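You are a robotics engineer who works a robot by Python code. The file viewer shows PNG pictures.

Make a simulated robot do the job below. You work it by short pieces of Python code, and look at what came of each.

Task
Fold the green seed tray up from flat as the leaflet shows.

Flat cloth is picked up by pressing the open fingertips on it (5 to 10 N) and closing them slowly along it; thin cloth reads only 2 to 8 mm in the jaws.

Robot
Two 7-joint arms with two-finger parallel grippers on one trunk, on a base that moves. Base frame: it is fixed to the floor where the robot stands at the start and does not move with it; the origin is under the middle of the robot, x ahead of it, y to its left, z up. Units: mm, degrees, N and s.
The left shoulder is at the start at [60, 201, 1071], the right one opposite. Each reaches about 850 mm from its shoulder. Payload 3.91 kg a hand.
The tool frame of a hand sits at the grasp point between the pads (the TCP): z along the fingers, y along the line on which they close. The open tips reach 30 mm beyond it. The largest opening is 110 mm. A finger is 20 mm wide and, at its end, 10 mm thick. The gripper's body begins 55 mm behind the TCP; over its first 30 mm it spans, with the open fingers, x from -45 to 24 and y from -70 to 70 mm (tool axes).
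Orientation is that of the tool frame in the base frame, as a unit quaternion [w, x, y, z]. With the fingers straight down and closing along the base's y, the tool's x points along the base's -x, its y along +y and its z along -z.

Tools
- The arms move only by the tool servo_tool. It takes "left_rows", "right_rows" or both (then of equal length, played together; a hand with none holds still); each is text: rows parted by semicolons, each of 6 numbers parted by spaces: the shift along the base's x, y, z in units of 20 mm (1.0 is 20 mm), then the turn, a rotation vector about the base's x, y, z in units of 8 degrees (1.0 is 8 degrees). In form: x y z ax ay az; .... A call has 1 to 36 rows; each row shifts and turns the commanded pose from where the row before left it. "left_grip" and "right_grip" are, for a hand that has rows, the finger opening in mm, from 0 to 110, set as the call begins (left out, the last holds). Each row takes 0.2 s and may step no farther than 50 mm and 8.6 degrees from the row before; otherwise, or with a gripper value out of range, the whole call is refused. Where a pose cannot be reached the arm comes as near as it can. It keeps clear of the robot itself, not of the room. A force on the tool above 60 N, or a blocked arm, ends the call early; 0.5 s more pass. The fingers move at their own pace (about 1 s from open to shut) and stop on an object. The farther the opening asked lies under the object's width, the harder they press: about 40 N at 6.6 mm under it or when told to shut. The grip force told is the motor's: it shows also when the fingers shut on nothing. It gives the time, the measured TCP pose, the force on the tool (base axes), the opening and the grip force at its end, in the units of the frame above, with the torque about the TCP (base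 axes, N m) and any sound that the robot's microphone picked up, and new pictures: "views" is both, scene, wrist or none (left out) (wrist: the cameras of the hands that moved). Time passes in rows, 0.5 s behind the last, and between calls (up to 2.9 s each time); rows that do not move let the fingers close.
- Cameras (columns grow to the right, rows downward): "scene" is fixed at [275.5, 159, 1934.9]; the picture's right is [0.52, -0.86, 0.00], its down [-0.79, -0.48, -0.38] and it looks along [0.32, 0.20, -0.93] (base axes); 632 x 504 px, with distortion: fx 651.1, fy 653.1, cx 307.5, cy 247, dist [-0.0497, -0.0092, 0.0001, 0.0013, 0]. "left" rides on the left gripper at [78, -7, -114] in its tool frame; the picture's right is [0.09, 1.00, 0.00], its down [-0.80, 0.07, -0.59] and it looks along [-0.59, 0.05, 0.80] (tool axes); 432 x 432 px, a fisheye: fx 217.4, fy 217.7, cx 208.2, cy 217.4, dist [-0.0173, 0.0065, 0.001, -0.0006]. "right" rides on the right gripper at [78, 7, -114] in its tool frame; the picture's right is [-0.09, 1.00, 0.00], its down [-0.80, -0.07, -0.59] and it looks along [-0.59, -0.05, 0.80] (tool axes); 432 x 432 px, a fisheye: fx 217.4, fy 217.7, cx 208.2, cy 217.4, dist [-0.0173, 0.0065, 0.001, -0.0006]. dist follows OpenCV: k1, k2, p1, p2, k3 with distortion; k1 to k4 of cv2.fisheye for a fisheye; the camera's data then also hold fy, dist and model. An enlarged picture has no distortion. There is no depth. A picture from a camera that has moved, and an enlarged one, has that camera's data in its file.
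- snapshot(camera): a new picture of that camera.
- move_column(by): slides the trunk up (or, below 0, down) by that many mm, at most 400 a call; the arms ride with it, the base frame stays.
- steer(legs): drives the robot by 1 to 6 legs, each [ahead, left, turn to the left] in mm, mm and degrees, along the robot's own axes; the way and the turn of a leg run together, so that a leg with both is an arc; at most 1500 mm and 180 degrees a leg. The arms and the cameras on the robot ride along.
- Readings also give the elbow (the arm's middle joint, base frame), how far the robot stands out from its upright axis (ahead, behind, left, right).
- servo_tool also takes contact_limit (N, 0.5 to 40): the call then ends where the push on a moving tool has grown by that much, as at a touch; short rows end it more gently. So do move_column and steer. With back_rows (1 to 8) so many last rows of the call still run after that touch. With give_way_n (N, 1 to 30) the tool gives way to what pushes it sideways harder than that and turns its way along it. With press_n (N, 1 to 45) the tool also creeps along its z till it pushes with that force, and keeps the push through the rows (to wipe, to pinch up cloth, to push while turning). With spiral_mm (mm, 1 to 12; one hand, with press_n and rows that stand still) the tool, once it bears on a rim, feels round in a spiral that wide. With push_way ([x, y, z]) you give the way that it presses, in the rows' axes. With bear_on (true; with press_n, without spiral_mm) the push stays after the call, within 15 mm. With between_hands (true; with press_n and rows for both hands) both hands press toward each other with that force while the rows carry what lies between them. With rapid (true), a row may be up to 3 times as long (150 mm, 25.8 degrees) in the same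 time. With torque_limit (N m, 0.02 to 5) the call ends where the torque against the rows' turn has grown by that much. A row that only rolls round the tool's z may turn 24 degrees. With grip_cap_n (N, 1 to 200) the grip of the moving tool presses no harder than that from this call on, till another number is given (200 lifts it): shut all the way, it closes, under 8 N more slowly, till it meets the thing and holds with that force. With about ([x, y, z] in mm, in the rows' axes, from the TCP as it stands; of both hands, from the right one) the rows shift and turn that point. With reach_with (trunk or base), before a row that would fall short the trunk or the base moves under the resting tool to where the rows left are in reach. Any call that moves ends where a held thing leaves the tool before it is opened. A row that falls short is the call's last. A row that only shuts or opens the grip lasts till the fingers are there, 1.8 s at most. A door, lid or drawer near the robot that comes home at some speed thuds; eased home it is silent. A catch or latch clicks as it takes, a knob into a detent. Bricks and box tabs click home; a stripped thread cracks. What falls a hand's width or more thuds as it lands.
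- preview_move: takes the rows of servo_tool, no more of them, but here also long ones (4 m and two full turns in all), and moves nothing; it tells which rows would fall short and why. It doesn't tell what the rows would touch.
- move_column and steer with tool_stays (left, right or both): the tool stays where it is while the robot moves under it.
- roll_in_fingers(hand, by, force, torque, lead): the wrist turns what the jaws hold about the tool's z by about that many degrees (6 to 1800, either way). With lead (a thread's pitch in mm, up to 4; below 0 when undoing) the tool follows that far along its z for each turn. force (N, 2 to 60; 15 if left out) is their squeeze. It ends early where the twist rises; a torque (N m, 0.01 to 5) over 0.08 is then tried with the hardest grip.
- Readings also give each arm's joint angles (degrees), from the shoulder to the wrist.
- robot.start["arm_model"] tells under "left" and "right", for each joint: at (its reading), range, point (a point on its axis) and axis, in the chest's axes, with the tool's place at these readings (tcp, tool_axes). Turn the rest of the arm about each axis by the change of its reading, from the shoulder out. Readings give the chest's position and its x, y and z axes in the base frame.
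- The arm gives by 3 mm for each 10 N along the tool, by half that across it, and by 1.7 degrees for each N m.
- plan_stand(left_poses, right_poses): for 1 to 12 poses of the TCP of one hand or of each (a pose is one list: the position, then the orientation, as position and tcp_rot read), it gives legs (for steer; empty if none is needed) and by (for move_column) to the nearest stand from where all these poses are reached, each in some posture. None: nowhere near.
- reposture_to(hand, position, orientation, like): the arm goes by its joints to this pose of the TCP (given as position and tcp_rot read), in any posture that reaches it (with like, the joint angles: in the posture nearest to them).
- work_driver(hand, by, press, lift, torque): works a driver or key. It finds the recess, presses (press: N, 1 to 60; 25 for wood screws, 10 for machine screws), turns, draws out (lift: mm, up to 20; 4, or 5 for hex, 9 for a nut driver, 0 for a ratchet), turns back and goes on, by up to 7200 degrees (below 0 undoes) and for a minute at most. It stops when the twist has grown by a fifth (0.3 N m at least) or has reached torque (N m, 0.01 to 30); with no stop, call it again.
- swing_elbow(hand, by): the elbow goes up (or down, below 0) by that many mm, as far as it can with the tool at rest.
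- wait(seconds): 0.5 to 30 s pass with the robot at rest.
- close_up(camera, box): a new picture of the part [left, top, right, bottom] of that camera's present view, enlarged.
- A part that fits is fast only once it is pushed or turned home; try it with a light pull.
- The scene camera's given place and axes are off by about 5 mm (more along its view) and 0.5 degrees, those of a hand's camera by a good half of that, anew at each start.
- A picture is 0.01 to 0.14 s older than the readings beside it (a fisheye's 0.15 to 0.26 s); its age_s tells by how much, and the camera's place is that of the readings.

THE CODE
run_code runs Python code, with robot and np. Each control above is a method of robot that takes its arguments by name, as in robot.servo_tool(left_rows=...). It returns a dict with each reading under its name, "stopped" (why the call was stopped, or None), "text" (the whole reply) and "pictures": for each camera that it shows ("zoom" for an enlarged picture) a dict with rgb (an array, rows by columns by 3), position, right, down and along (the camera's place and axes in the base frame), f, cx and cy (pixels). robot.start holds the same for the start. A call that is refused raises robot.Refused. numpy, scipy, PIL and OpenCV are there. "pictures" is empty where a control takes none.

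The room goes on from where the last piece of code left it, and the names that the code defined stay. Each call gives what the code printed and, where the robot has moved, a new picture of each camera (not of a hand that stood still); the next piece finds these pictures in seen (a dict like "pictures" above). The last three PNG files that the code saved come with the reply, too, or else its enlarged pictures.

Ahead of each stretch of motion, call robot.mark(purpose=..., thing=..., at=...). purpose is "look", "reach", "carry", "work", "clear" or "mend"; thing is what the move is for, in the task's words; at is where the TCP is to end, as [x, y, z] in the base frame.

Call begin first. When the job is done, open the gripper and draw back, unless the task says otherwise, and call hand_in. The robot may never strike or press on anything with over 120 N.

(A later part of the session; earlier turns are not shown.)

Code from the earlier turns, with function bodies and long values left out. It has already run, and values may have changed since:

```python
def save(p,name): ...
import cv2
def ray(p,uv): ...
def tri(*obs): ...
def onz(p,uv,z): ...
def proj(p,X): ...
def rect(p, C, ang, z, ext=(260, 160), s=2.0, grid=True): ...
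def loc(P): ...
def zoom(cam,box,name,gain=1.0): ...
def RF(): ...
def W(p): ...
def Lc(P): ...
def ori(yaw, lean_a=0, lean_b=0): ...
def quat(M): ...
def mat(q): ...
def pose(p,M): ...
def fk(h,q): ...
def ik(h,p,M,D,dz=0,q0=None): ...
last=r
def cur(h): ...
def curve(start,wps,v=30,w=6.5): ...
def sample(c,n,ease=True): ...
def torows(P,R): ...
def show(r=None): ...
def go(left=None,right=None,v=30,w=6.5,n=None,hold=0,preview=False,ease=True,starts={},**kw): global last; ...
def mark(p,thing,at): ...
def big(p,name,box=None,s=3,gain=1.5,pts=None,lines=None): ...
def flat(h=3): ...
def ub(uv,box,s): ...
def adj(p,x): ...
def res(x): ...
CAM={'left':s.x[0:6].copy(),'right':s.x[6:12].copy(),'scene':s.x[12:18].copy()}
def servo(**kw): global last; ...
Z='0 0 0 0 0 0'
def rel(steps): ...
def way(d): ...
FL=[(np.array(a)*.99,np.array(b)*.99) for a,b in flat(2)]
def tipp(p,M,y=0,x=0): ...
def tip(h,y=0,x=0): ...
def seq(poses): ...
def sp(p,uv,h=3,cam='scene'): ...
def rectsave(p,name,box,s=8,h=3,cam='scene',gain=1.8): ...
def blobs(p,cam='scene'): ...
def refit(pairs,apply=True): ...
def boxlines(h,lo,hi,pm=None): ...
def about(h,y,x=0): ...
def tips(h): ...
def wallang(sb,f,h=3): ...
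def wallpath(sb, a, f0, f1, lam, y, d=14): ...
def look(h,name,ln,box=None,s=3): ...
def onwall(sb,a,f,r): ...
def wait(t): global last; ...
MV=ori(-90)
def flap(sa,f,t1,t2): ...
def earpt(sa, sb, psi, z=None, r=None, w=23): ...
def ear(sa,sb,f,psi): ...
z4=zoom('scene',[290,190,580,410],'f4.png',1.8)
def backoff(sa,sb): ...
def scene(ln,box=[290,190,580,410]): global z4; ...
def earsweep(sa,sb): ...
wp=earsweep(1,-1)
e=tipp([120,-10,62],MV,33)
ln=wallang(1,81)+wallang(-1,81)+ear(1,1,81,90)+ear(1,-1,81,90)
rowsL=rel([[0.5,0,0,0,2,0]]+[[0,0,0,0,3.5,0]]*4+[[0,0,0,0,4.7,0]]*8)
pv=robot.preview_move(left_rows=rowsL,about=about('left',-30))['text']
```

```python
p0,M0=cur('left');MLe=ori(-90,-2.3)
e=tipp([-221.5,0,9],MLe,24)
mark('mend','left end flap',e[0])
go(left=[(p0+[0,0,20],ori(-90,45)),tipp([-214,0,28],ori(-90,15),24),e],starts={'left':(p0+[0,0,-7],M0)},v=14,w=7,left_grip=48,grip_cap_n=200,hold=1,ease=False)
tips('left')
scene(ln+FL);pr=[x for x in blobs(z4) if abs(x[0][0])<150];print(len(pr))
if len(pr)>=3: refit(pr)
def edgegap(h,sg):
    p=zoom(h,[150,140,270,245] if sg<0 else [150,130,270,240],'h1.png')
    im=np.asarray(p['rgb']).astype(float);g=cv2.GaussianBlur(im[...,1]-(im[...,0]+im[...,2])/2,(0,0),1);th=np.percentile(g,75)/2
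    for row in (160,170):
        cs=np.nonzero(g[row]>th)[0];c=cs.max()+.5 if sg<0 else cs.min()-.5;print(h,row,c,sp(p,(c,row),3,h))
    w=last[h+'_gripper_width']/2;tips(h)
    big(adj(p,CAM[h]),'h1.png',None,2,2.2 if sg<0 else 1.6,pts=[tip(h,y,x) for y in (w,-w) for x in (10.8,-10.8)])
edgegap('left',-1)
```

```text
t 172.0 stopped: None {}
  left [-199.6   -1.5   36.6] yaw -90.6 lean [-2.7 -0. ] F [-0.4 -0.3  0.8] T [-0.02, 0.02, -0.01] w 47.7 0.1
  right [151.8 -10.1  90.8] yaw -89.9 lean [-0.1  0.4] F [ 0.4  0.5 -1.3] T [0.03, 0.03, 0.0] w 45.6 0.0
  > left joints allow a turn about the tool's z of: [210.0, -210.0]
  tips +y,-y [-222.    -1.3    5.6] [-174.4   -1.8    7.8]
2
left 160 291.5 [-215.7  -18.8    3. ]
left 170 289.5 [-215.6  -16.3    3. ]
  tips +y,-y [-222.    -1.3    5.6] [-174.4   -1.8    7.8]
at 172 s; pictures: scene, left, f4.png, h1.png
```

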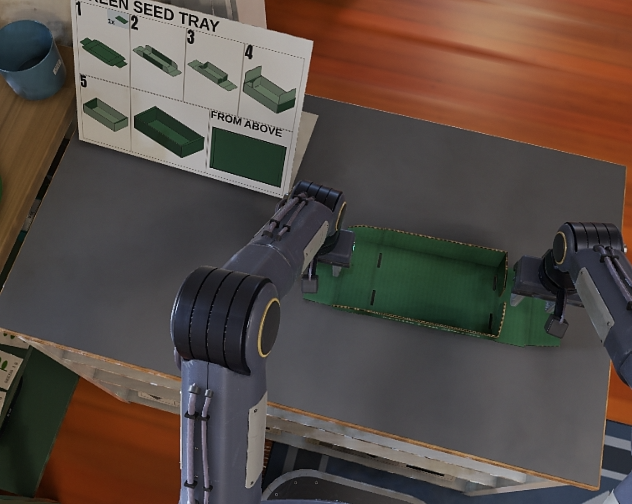

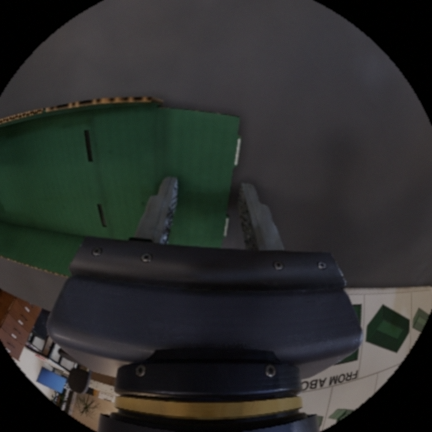

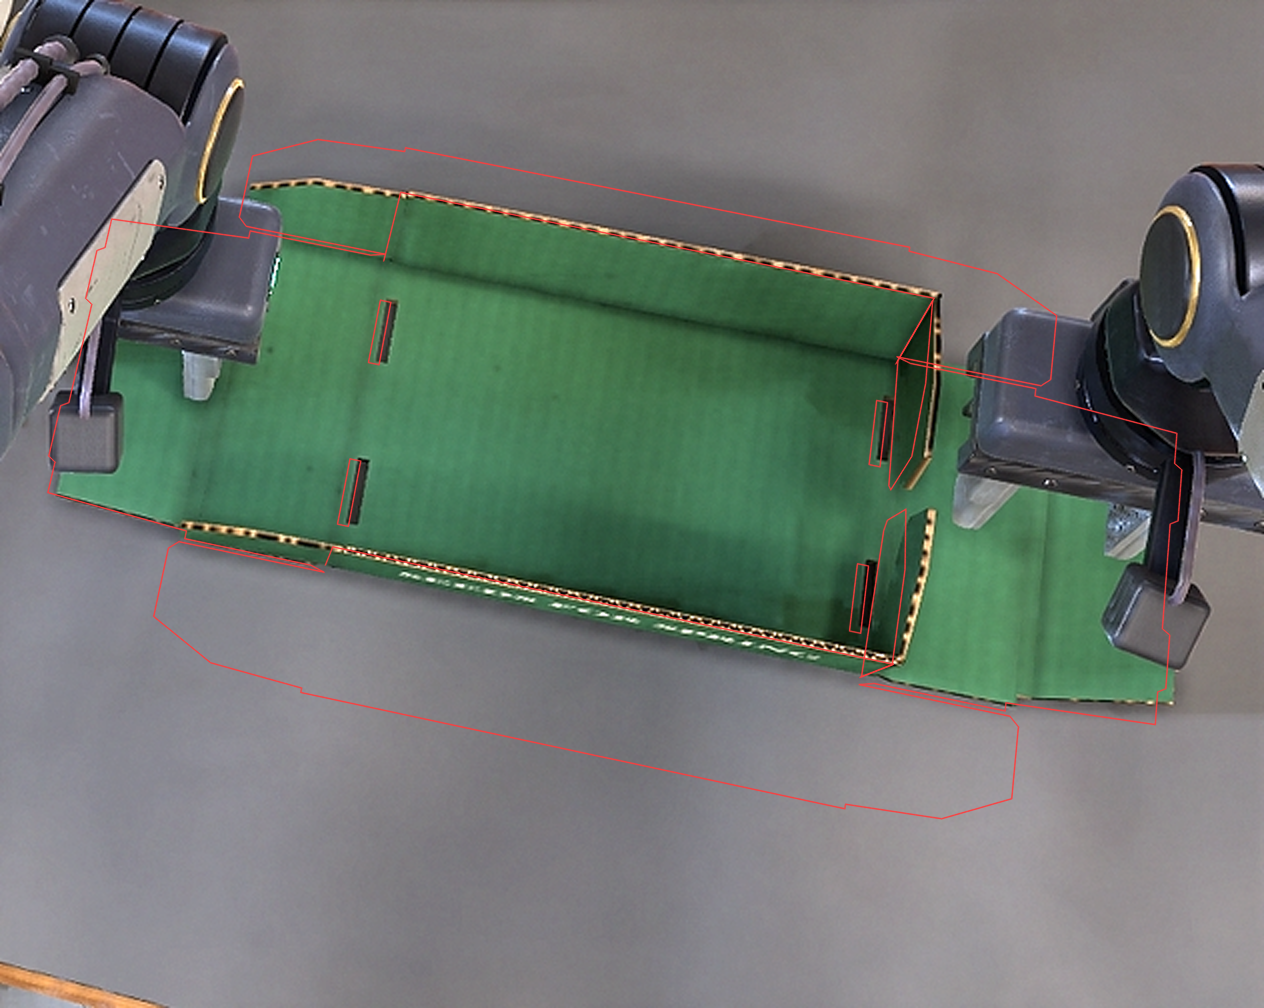

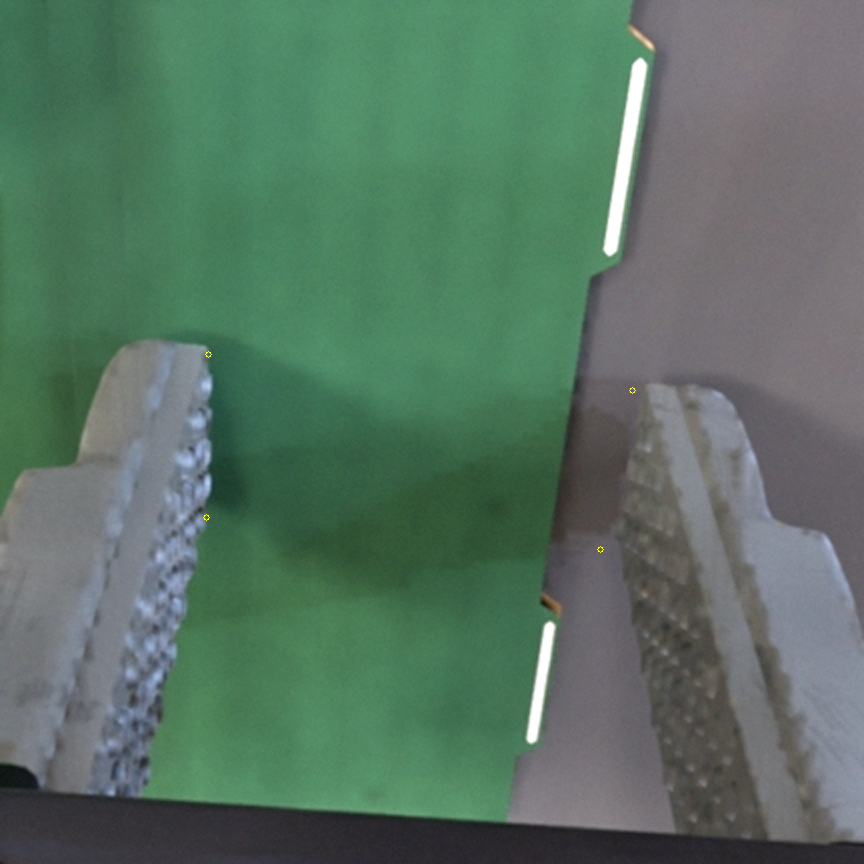

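```python
refit([(f,sp(z4,ub(uv,[0,0],2))[:2]) for f,uv in [((101.3,34.9),(885,429)),((101.3,-34.9),(867.5,594)),((-101.3,-34.9),(357,492)),((-101.3,34.9),(386,331.5))]])
servo(left_rows=rel([[3.5,0.5,-0.8,0,0.1,0.6],[2.8,0.5,-1.0,0,0.1,0.5],[0,0,-1.6],[0,0,-1.4],[0,0,0]]))
tips('left')
pL=zoom('left',[150,140,270,245],'h1.png',2.2)
```

```text
shift [2.8 1.2] turn 0.45 res [-0.1 -0.   0.   0.   0.   0.   0.  -0. ]
t 173.3 stopped: None {}
  left [-197.4    0.    33. ] yaw -89.7 lean [-2.4  0.1] F [ 0.4 -0.9  0.5] T [-0.02, -0.03, -0.02] w 47.8 0.5
  right [148.8 -12.4  90.7] yaw -90.4 lean [-0.1  0.4] F [ 0.3 -0.1 -0.5] T [-0.04, 0.01, 0.01] w 45.6 0.1
  > left joints allow a turn about the tool's z of: [210.0, -210.0]
  tips +y,-y [-220.    -0.2    2. ] [-172.2    0.1    4.1]
at 173 s; pictures: scene, left, h1.png
```

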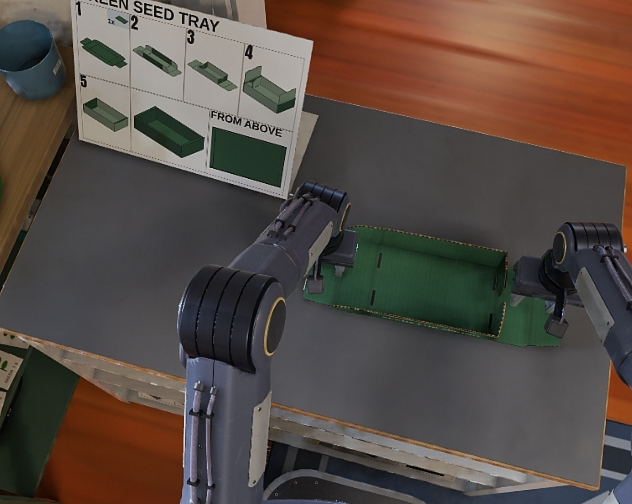

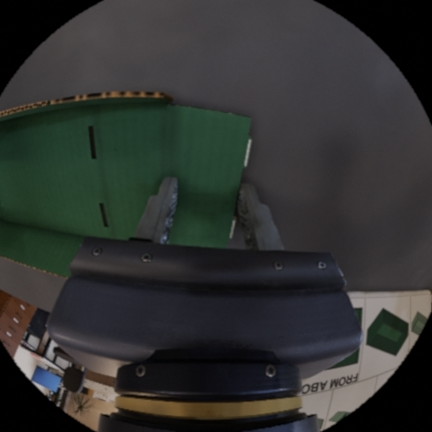

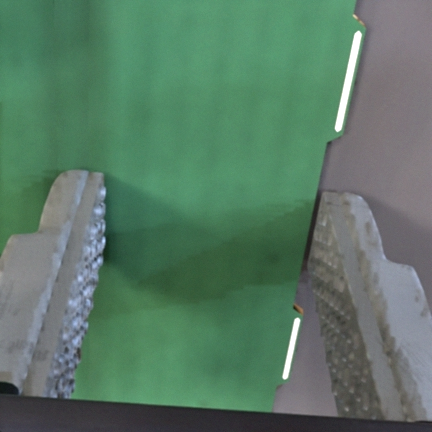

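```python
mark('work','left end flap (raise its edge)',tipp([-164,0,3],ori(-90,52),-32)[0])
servo(left_rows='; '.join([Z]*4),press_n=28,push_way=[0,0,-1])
servo(left_rows=Z,left_grip=30,grip_cap_n=18)
tips('left')
pL=zoom('left',[150,140,270,245],'h1.png',2.2)
if last['left_gripper_force']>10 and 42.5<last['left_gripper_width']<48:
    servo(left_rows=rel([[0,0,0,0,2,0]]+[[0,0,0,0,3,0]]*5),about=about('left',-31),press_n=28,push_way=[0,0,-1]);tips('left')
    if last['left_gripper_force']>10 and last['left_gripper_width']>40:
        servo(left_rows=rel([[0,0,0,0,4.1,0]]*10),about=about('left',-31),press_n=28,push_way=[0,0,-1]);tips('left')
    look('left','h2.png',FL)
```

```text
t 174.3 stopped: None {}
  left [-197.4   -0.1   32.5] yaw -89.7 lean [-2.4 -0.1] F [-1.5 -5.7 29.3] T [-0.17, -0.04, 0.03] w 47.4 0.1
  right [150.8 -13.5  89.5] yaw -90.4 lean [-0.1  0.2] F [0.6 0.8 0.8] T [0.01, -0.01, -0.01] w 45.6 0.0
  > left joints allow a turn about the tool's z of: [210.0, -210.0]
t 179.5 stopped: None {}
  left [-198.     1.    31.7] yaw -89.5 lean [-2.7 -0. ] F [-3.4 -5.4 28.3] T [-0.18, 0.01, 0.01] w 45.5 14.6
  right [150.8 -13.4  89.9] yaw -90.4 lean [-0.1  0.2] F [0.9 0.  0. ] T [0.01, 0.01, 0.0] w 45.6 0.1
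  > left joints allow a turn about the tool's z of: [210.0, -210.0]
  tips +y,-y [-219.3    0.8    0.7] [-173.9    1.2    2.8]
t 181.6 stopped: None {}
  left [-188.     0.4   38.5] yaw -89.6 lean [13.4  0. ] F [-4.3 -6.1 29.8] T [-0.04, -0.62, -0.01] w 45.1 15.6
  right [150.8 -13.4  89.8] yaw -90.4 lean [-0.1  0.2] F [ 1.   0.4 -0.9] T [-0.01, 0.03, -0.01] w 45.6 0.0
  > left joints allow a turn about the tool's z of: [220.0, -200.0]
  tips +y,-y [-216.8    0.2   14.6] [-173.     0.5    4.1]
t 184.2 stopped: None {}
  left [-158.3    0.8   44.6] yaw -89.6 lean [56.4  0.2] F [-1.2 -2.2 24.3] T [0.03, 0.2, -0.03] w 40.2 16.0
  right [151.4 -13.3  89.9] yaw -90.4 lean [-0.1  0.2] F [ 0.4 -0.1 -0.3] T [-0.01, 0.0, 0.06] w 45.6 0.0
  > left joints allow a turn about the tool's z of: [230.0, -170.0]
  tips +y,-y [-194.4    0.6   44.8] [-172.1    0.9   11.3]
at 184 s; pictures: scene, left, h1.png, h2.png
```

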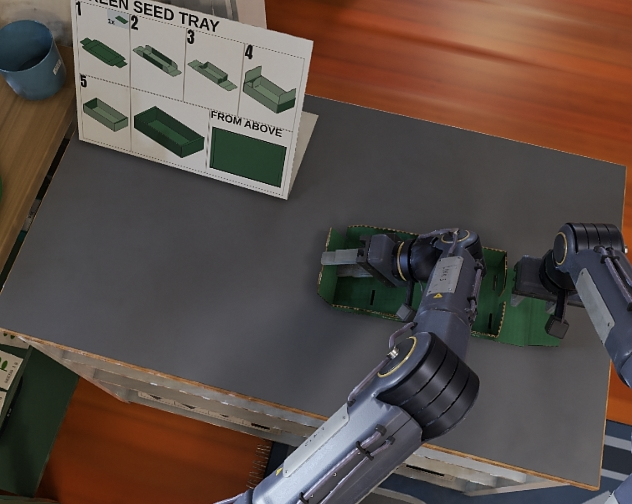

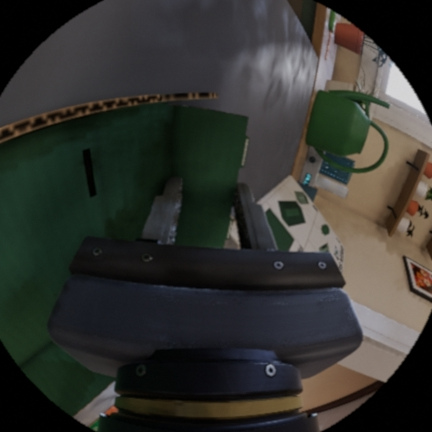

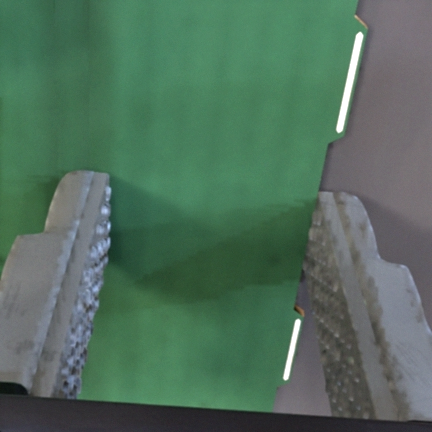

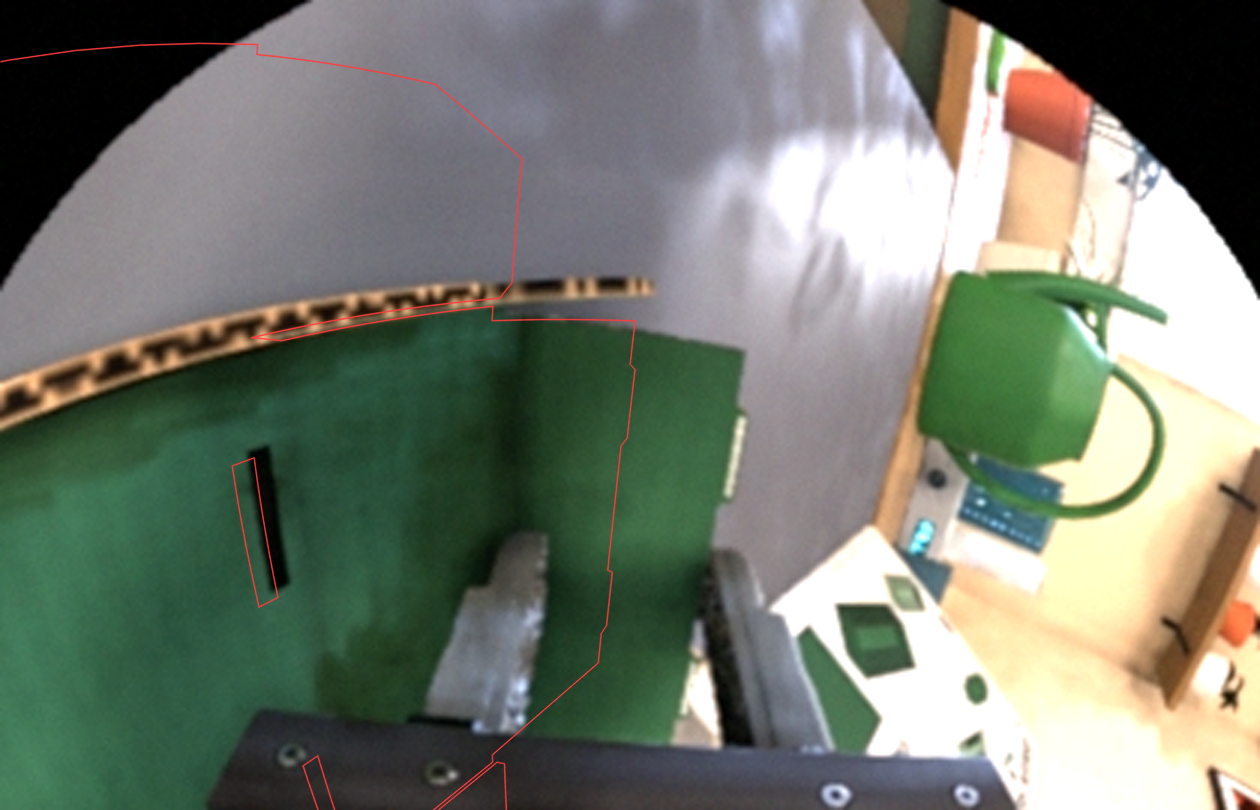

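```python
def rowsof(h,wps,n,pre=0,post=0,start=None,v=16,w=7,ease=False):
    return '; '.join([Z]*pre+[torows(*sample(curve(start or cur(h),wps,v,w),n,ease))]+[Z]*post)
p0,M0=cur('left');e=tipp([-147,94,42],MV,-33)
mark('reach','far left ear (right hand holds the floor)',e[0])
rl=rowsof('left',[(p0+[3,0,10],M0),tipp([-150,25,57],ori(-90,25),-33),tipp([-147,80,65],ori(-90,5),-33),e],13,0,3,start=(p0+[0,0.5,-7],M0))
rr=rowsof('right',[([110,0,93],MV),([62,0,86],MV),([50,0,42],MV)],9,6,1,ease=True)
print(robot.preview_move(left_rows=rl,right_rows=rr)['text'])
servo(left_rows=rl,right_rows=rr,left_grip=46,grip_cap_n=200)
servo(right_rows=rel([[0,0,-4]]*4),contact_limit=3)
servo(right_rows='; '.join([Z]*2),press_n=20,push_way=[0,0,-1],bear_on=True)
tips('left')
ln=wallang(1,81)+wallang(-1,81)+flap(-1,0,0,25)
p=look('left','h2.png',ln+FL);scene(ln+FL)
```

```text
every row is in reach
t 187.6 stopped: None {}
  left [-179.1   93.    68.7] yaw -90.4 lean [-0.8 -0.3] F [-0.3 -0.6  0.2] T [-0.01, -0.02, 0.02] w 45.8 0.0
  right [49.1  2.1 41.5] yaw -89.9 lean [-0.3 -0.3] F [-0.1  0.3  0.1] T [-0.01, -0.01, -0.01] w 45.6 0.0
  > left joints allow a turn about the tool's z of: [200.0, -190.0]
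  > right joints allow a turn about the tool's z of: [190.0, -220.0]
t 188.9 stopped: stopped in row 4 (right hand): the force on the tool changed by as much as was asked; the commanded pose now lies on the row's line, as far along as the tool got {}
  left [-180.8   91.9   69.2] yaw -90.4 lean [-0.8 -0.3] F [-0.3 -0.5 -0.5] T [-0.0, 0.02, 0.01] w 45.8 0.0
  right [49.1  1.5 33.2] yaw -89.9 lean [-0.2 -0.3] F [0.2 1.  1.1] T [-0.01, 0.06, -0.01] w 45.6 0.1
  > right joints allow a turn about the tool's z of: [190.0, -220.0]
  > stopped in row 4 (right hand): the force on the tool changed by as much as was asked; the commanded pose now lies on the row's line, as far along as the tool got
t 189.6 stopped: None {}
  left [-178.9   91.5   70.3] yaw -90.2 lean [-0.6 -0.4] F [-0.2  0.7 -0.3] T [0.02, -0.02, -0.03] w 45.8 0.0
  right [49.1  1.4 33. ] yaw -89.9 lean [-0.1 -0.5] F [ 2.2 -3.  18.5] T [-0.11, 0.04, 0.01] w 45.6 0.0
  > right joints allow a turn about the tool's z of: [190.0, -220.0]
  tips +y,-y [-201.5   91.7   40.1] [-155.7   91.6   40.6]
at 190 s; pictures: scene, right, left, h2.png, f4.png
```

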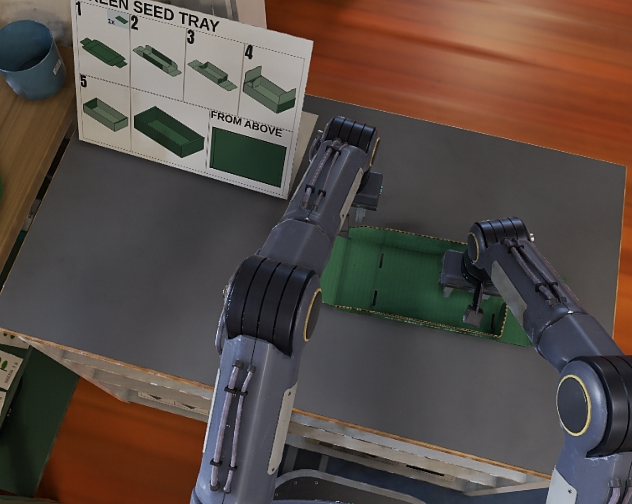

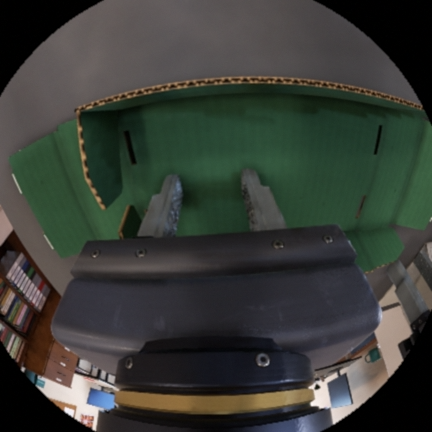

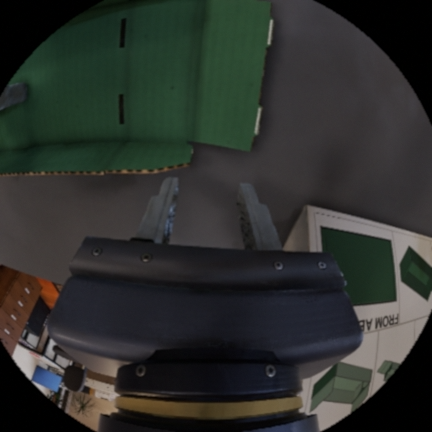

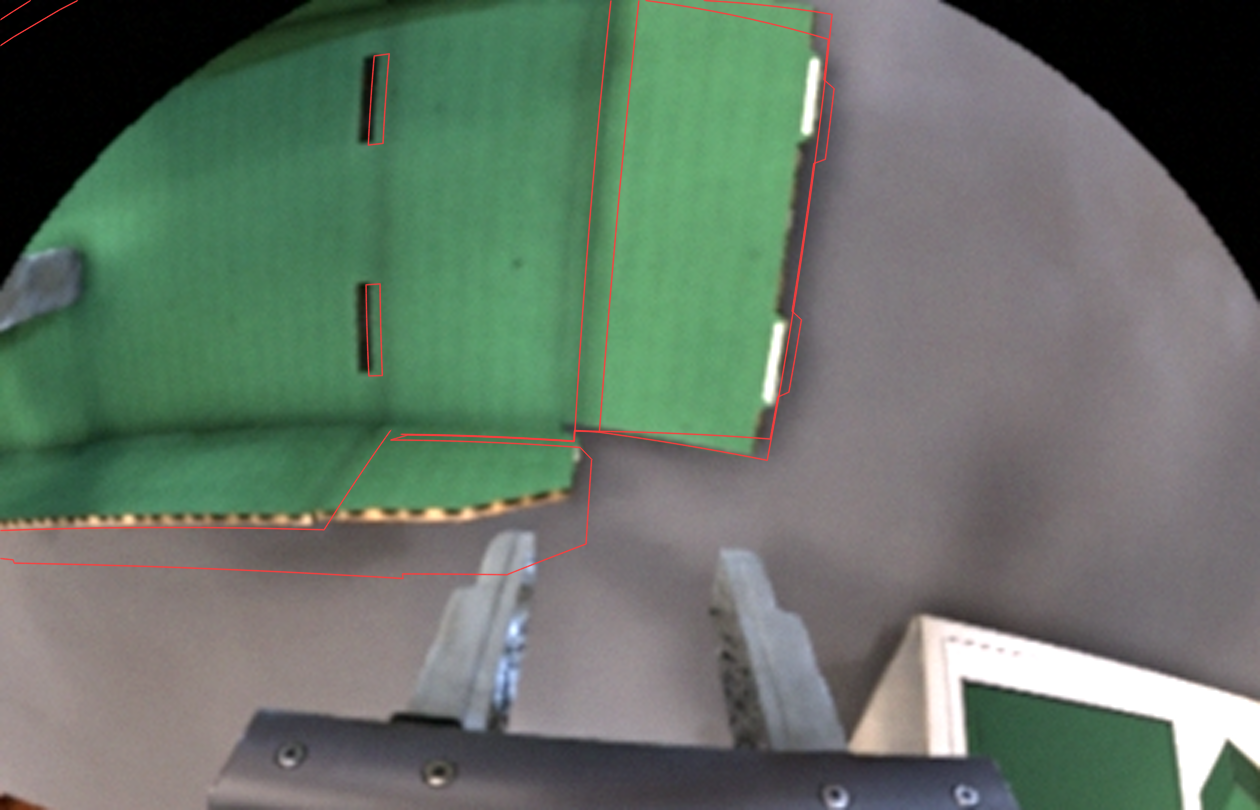

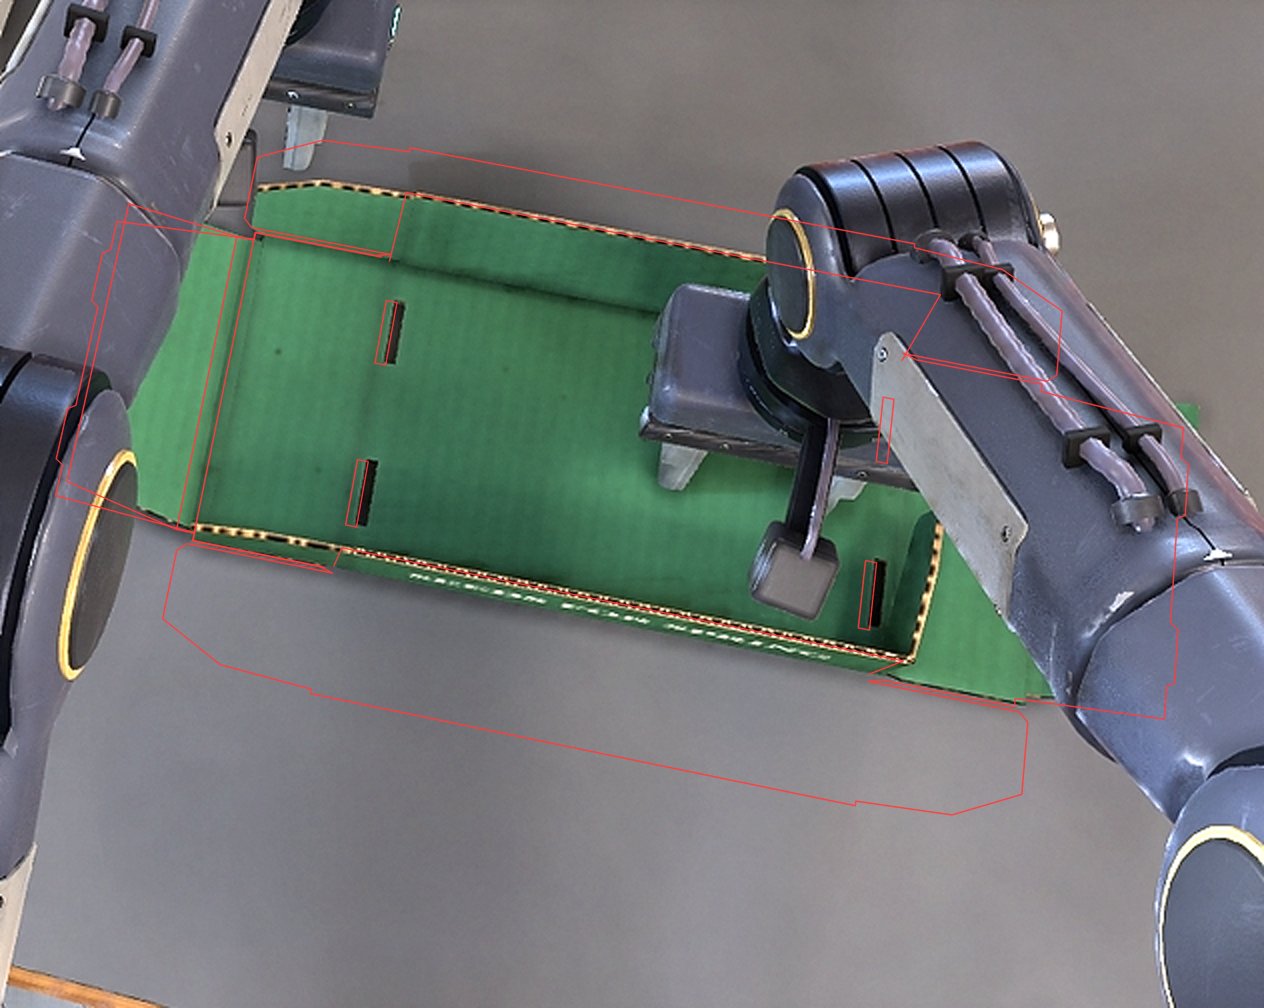

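```python
refit([(f,sp(z4,ub(uv,[0,0],2))[:2]) for f,uv in [((101.3,-34.9),(876,594.5)),((-101.3,-34.9),(365.5,493)),((-101.3,34.9),(393.5,333))]])
def earsweep(sa,sb): return [earpt(sa,sb,x,np.interp(x,[0,30,70,160],[27,27,22,21])) for x in (-8,0,15,30,45,60,75,90,105,120,135,153)]
wp=earsweep(-1,1)
mark('work','far left ear (fold in)',wp[-1][0])
go(left=wp,v=10,hold=10)
p=look('left','h2.png',ear(-1,1,85,153))
e=tipp([-147,-94,42],MV,-33)
mark('reach','near left ear',e[0])
go(left=backoff(-1,1)+[tipp([-136,-40,64],MV,-33),tipp([-146,-85,63],MV,-33),e],v=18,hold=1)
ln=wallang(1,81)+wallang(-1,81)+ear(-1,1,81,90)
scene(ln+FL)
```

```text
shift [3.2 0.3] turn 0.12 res [-0.  -0.   0.1  0.2 -0.1 -0.2]
t 194.7 stopped: None {}
  left [-106.2   39.8   51.1] yaw -89.9 lean [-0.4 -0.1] F [-1.6 -0.2  2.2] T [0.03, -0.01, 0.05] w 46.1 0.2
  right [44.9  2.1 32.9] yaw -89.7 lean [-0.  -0.1] F [ 0.8 -5.1 19.1] T [-0.25, 0.0, 0.21] w 45.6 0.1
  > left joints allow a turn about the tool's z of: [220.0, -190.0]
t 197.5 stopped: None {}
  left [-178.1  -94.5   71. ] yaw -90.2 lean [-0.2 -0.1] F [ 0.9 -1.4  6.5] T [0.02, -0.21, -0.02] w 46.2 0.0
  right [44.9  2.2 32.9] yaw -89.8 lean [-0.  -0.2] F [ 1.8 -4.5 19.3] T [-0.16, -0.01, 0.19] w 45.6 0.0
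  > left joints allow a turn about the tool's z of: [220.0, -210.0]
at 198 s; pictures: scene, left, h2.png, f4.png
```

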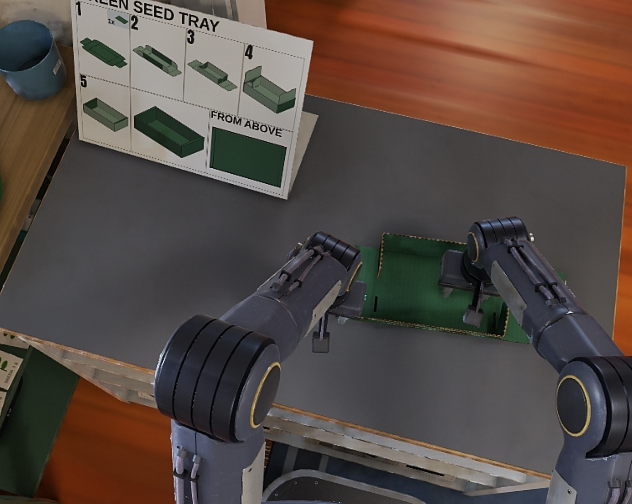

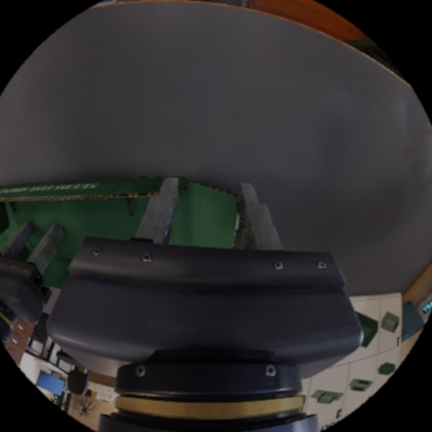

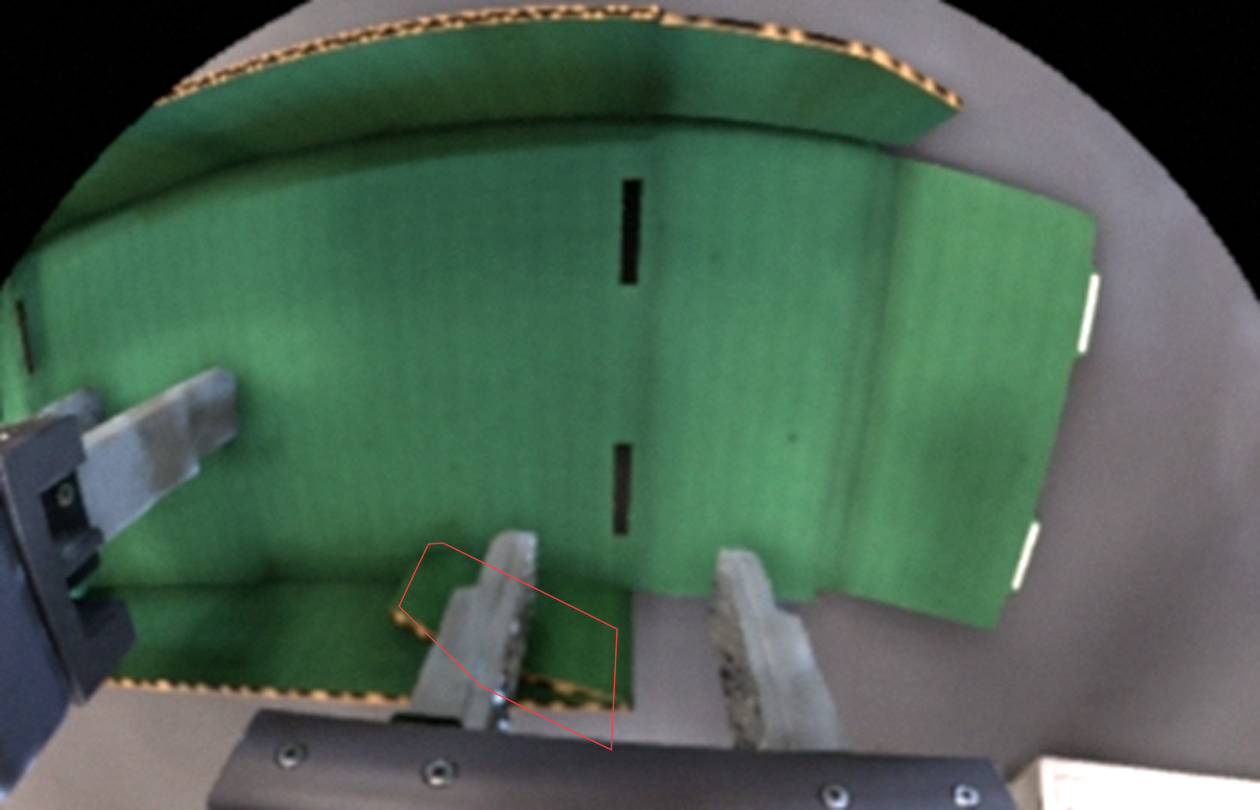

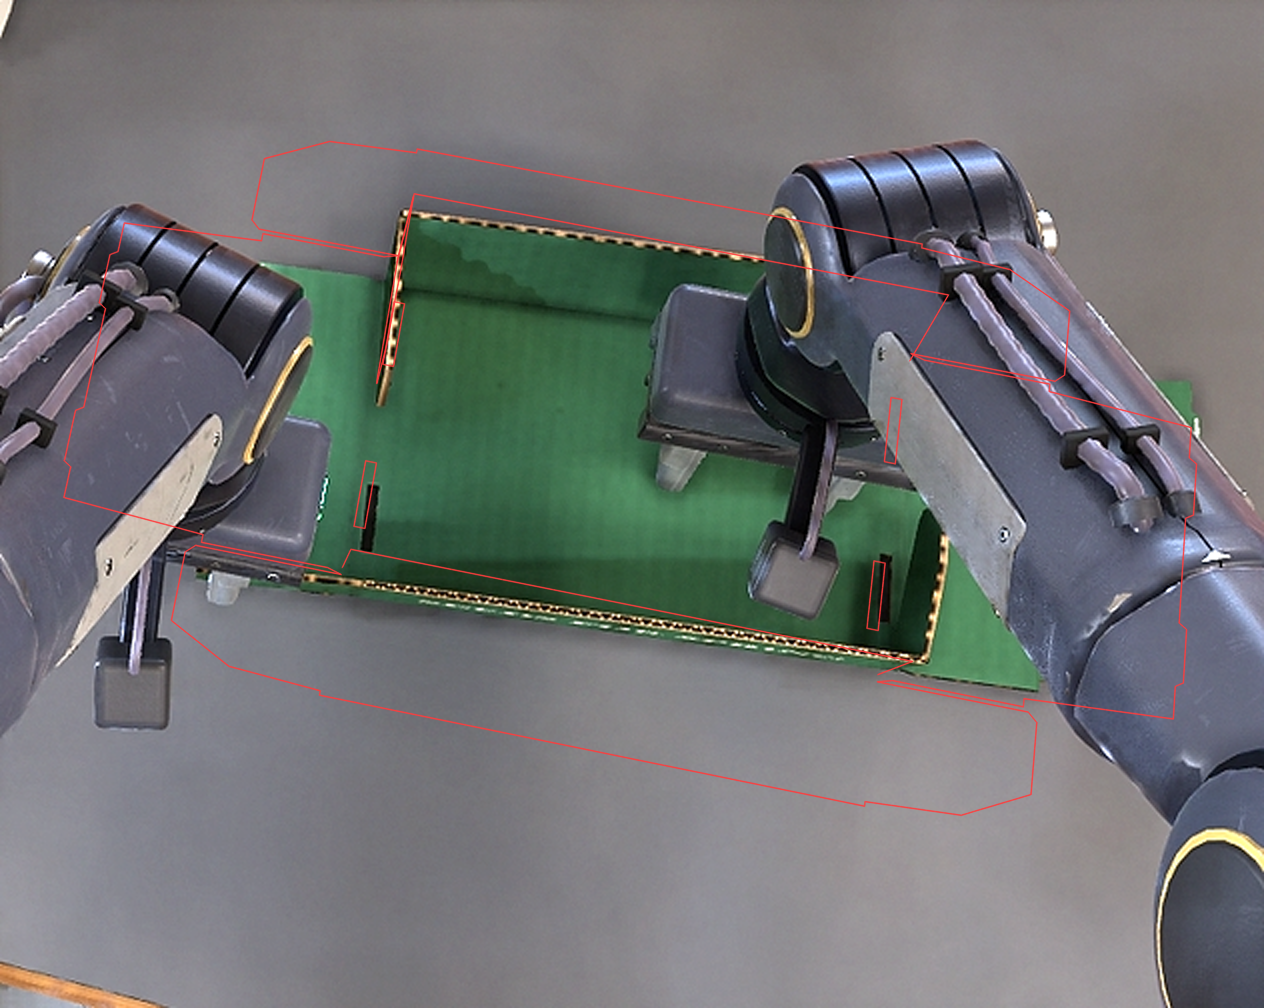

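```python
refit([(f,sp(z4,ub(uv,[0,0],2))[:2]) for f,uv in [((101.3,-34.9),(885,588)),((-101.3,-34.9),(370,518))]])
tips('left')
p0,M0=cur('left');e=tipp([-147,-94,42],MV,-33)
mark('mend','near left ear',e[0])
servo(right_rows='; '.join([Z]*2),press_n=32,push_way=[0,0,-1],bear_on=True)
go(left=[(p0+[0,-1,7],M0),tipp([-149,-95,48],MV,-33),tipp([-147,-96,38],MV,-33)],starts={'left':(p0+[0,0,-2],M0)},v=7,ease=False,hold=1)
tips('left')
ln=wallang(1,81)+wallang(-1,81)+ear(-1,1,81,90)+ear(-1,-1,81,0)+flap(-1,0,0,27)
scene(ln+FL);look('right','h2.png',ln+FL);
```

```text
shift [ 1.1 -3.2] turn 3.68 res [ 0.  0. -0. -0.]
  tips +y,-y [-207.6  -78.    40.9] [-161.5  -81.1   41.1]
t 198.1 stopped: None {}
  left [-184.8  -80.1   70.8] yaw -93.9 lean [-0.4 -0. ] F [-0.3 -2.2  6.2] T [-0.02, -0.21, -0.05] w 46.1 0.0
  right [44.   2.6 32.8] yaw -93.5 lean [-0.1 -0.2] F [ 2.8 -7.6 29.3] T [-0.26, -0.01, 0.19] w 45.6 0.0
  > right joints allow a turn about the tool's z of: [190.0, -220.0]
t 200.0 stopped: None {}
  left [-180.2  -94.6   68.9] yaw -90.1 lean [0.3 0.3] F [-0.3 -0.4  0.3] T [0.01, 0.01, 0.01] w 46.0 0.0
  right [44.   2.7 32.8] yaw -93.5 lean [-0.  -0.1] F [ 2.  -8.3 32.6] T [-0.28, 0.02, 0.21] w 45.6 0.0
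  > left joints allow a turn about the tool's z of: [230.0, -210.0]
  tips +y,-y [-203.4  -94.7   39.1] [-157.4  -94.8   38.8]
at 200 s; pictures: scene, left, f4.png, h2.png
```

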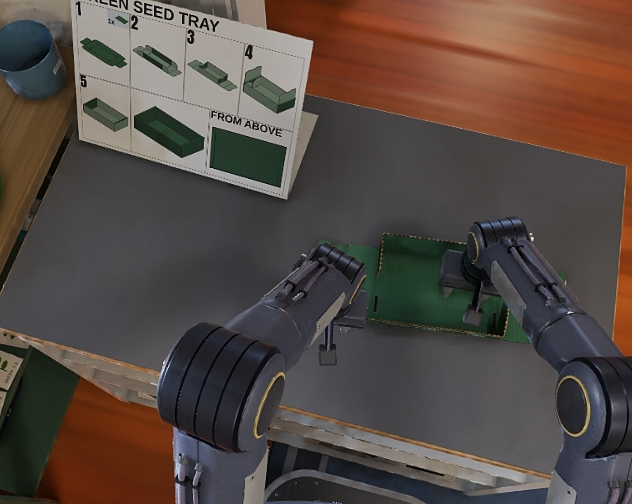

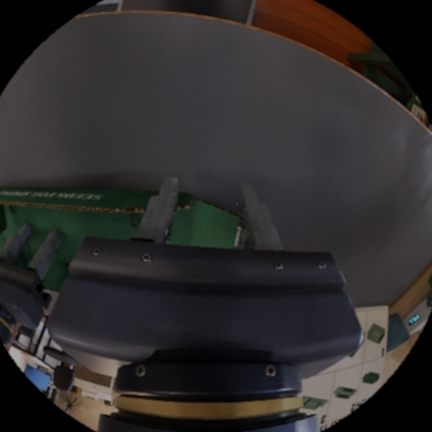

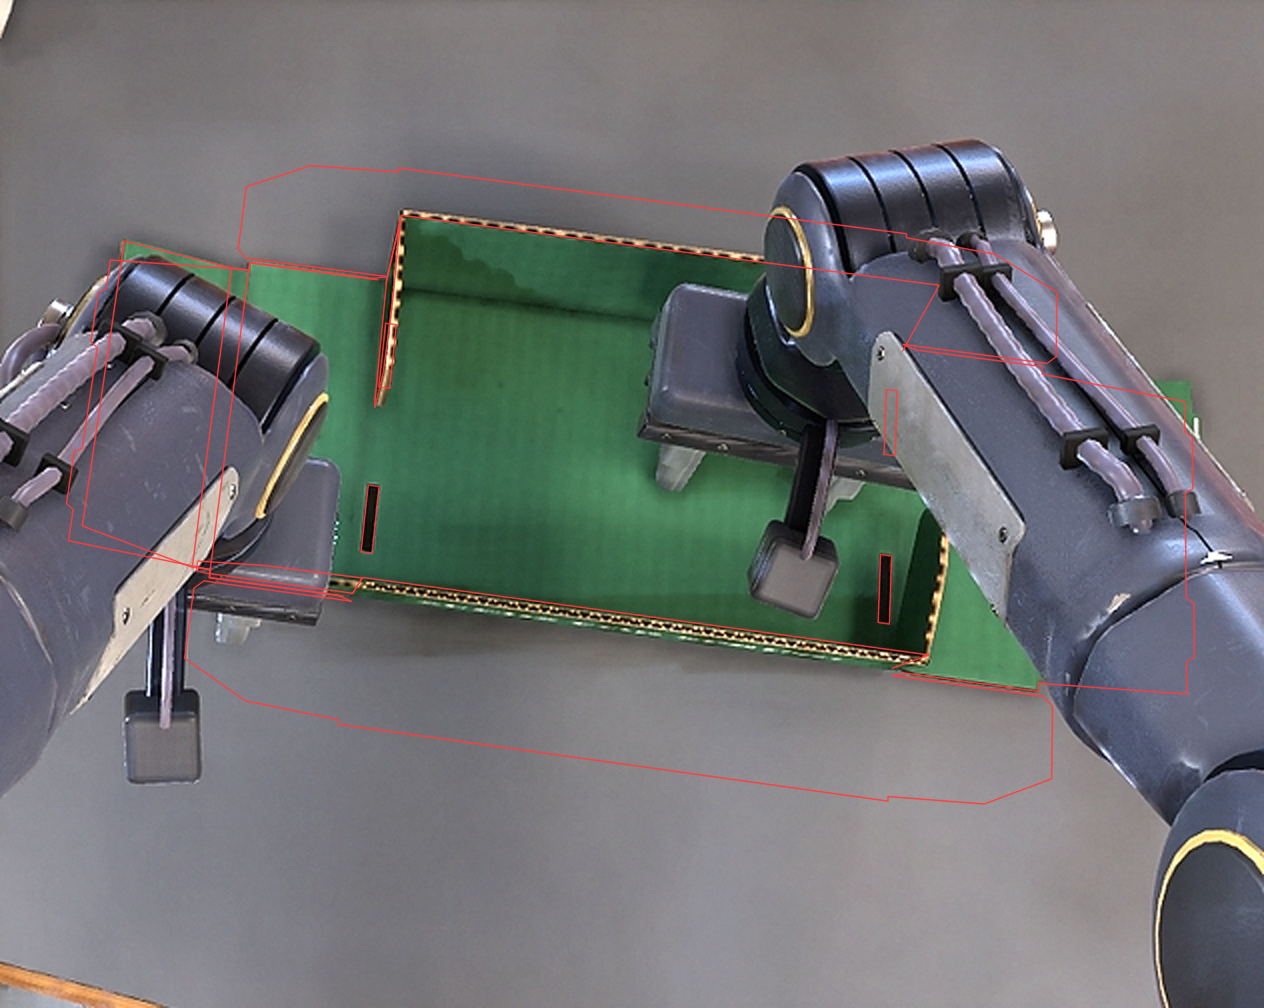

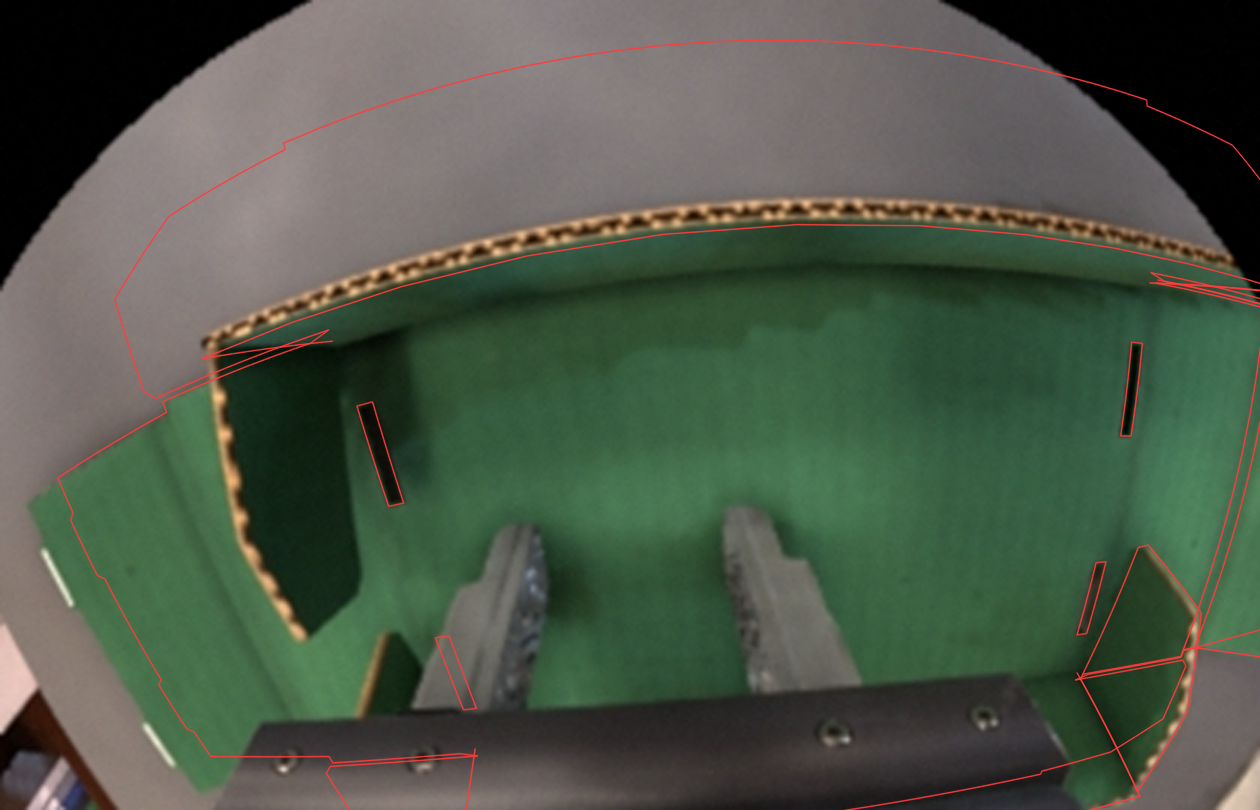

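```python
wp=[earpt(-1,-1,x,np.interp(x,[0,30,70,160],[30,29,23,21]),np.interp(x,[0,30,60,90],[36,39,47,53]) if x<=90 else None) for x in (-10,0,15,30,45,60,75,90,105,120,135,153)]
mark('work','near left ear (fold in)',wp[-1][0])
go(left=wp,v=10,hold=10)
p=look('left','h2.png',ear(-1,-1,90,153)+FL)
scene(ln+FL)
```

```text
t 205.1 stopped: None {}
  left [-105.5  -39.1   52.8] yaw -90.1 lean [0.2 0.2] F [0.6 0.8 0.3] T [0.02, -0.03, 0.02] w 46.0 0.1
  right [44.   3.  32.8] yaw -93.5 lean [-0.1 -0.2] F [ 2.1 -7.9 32. ] T [-0.26, -0.04, 0.2] w 45.6 0.0
  > left joints allow a turn about the tool's z of: [230.0, -190.0]
at 205 s; pictures: scene, left, h2.png, f4.png
```

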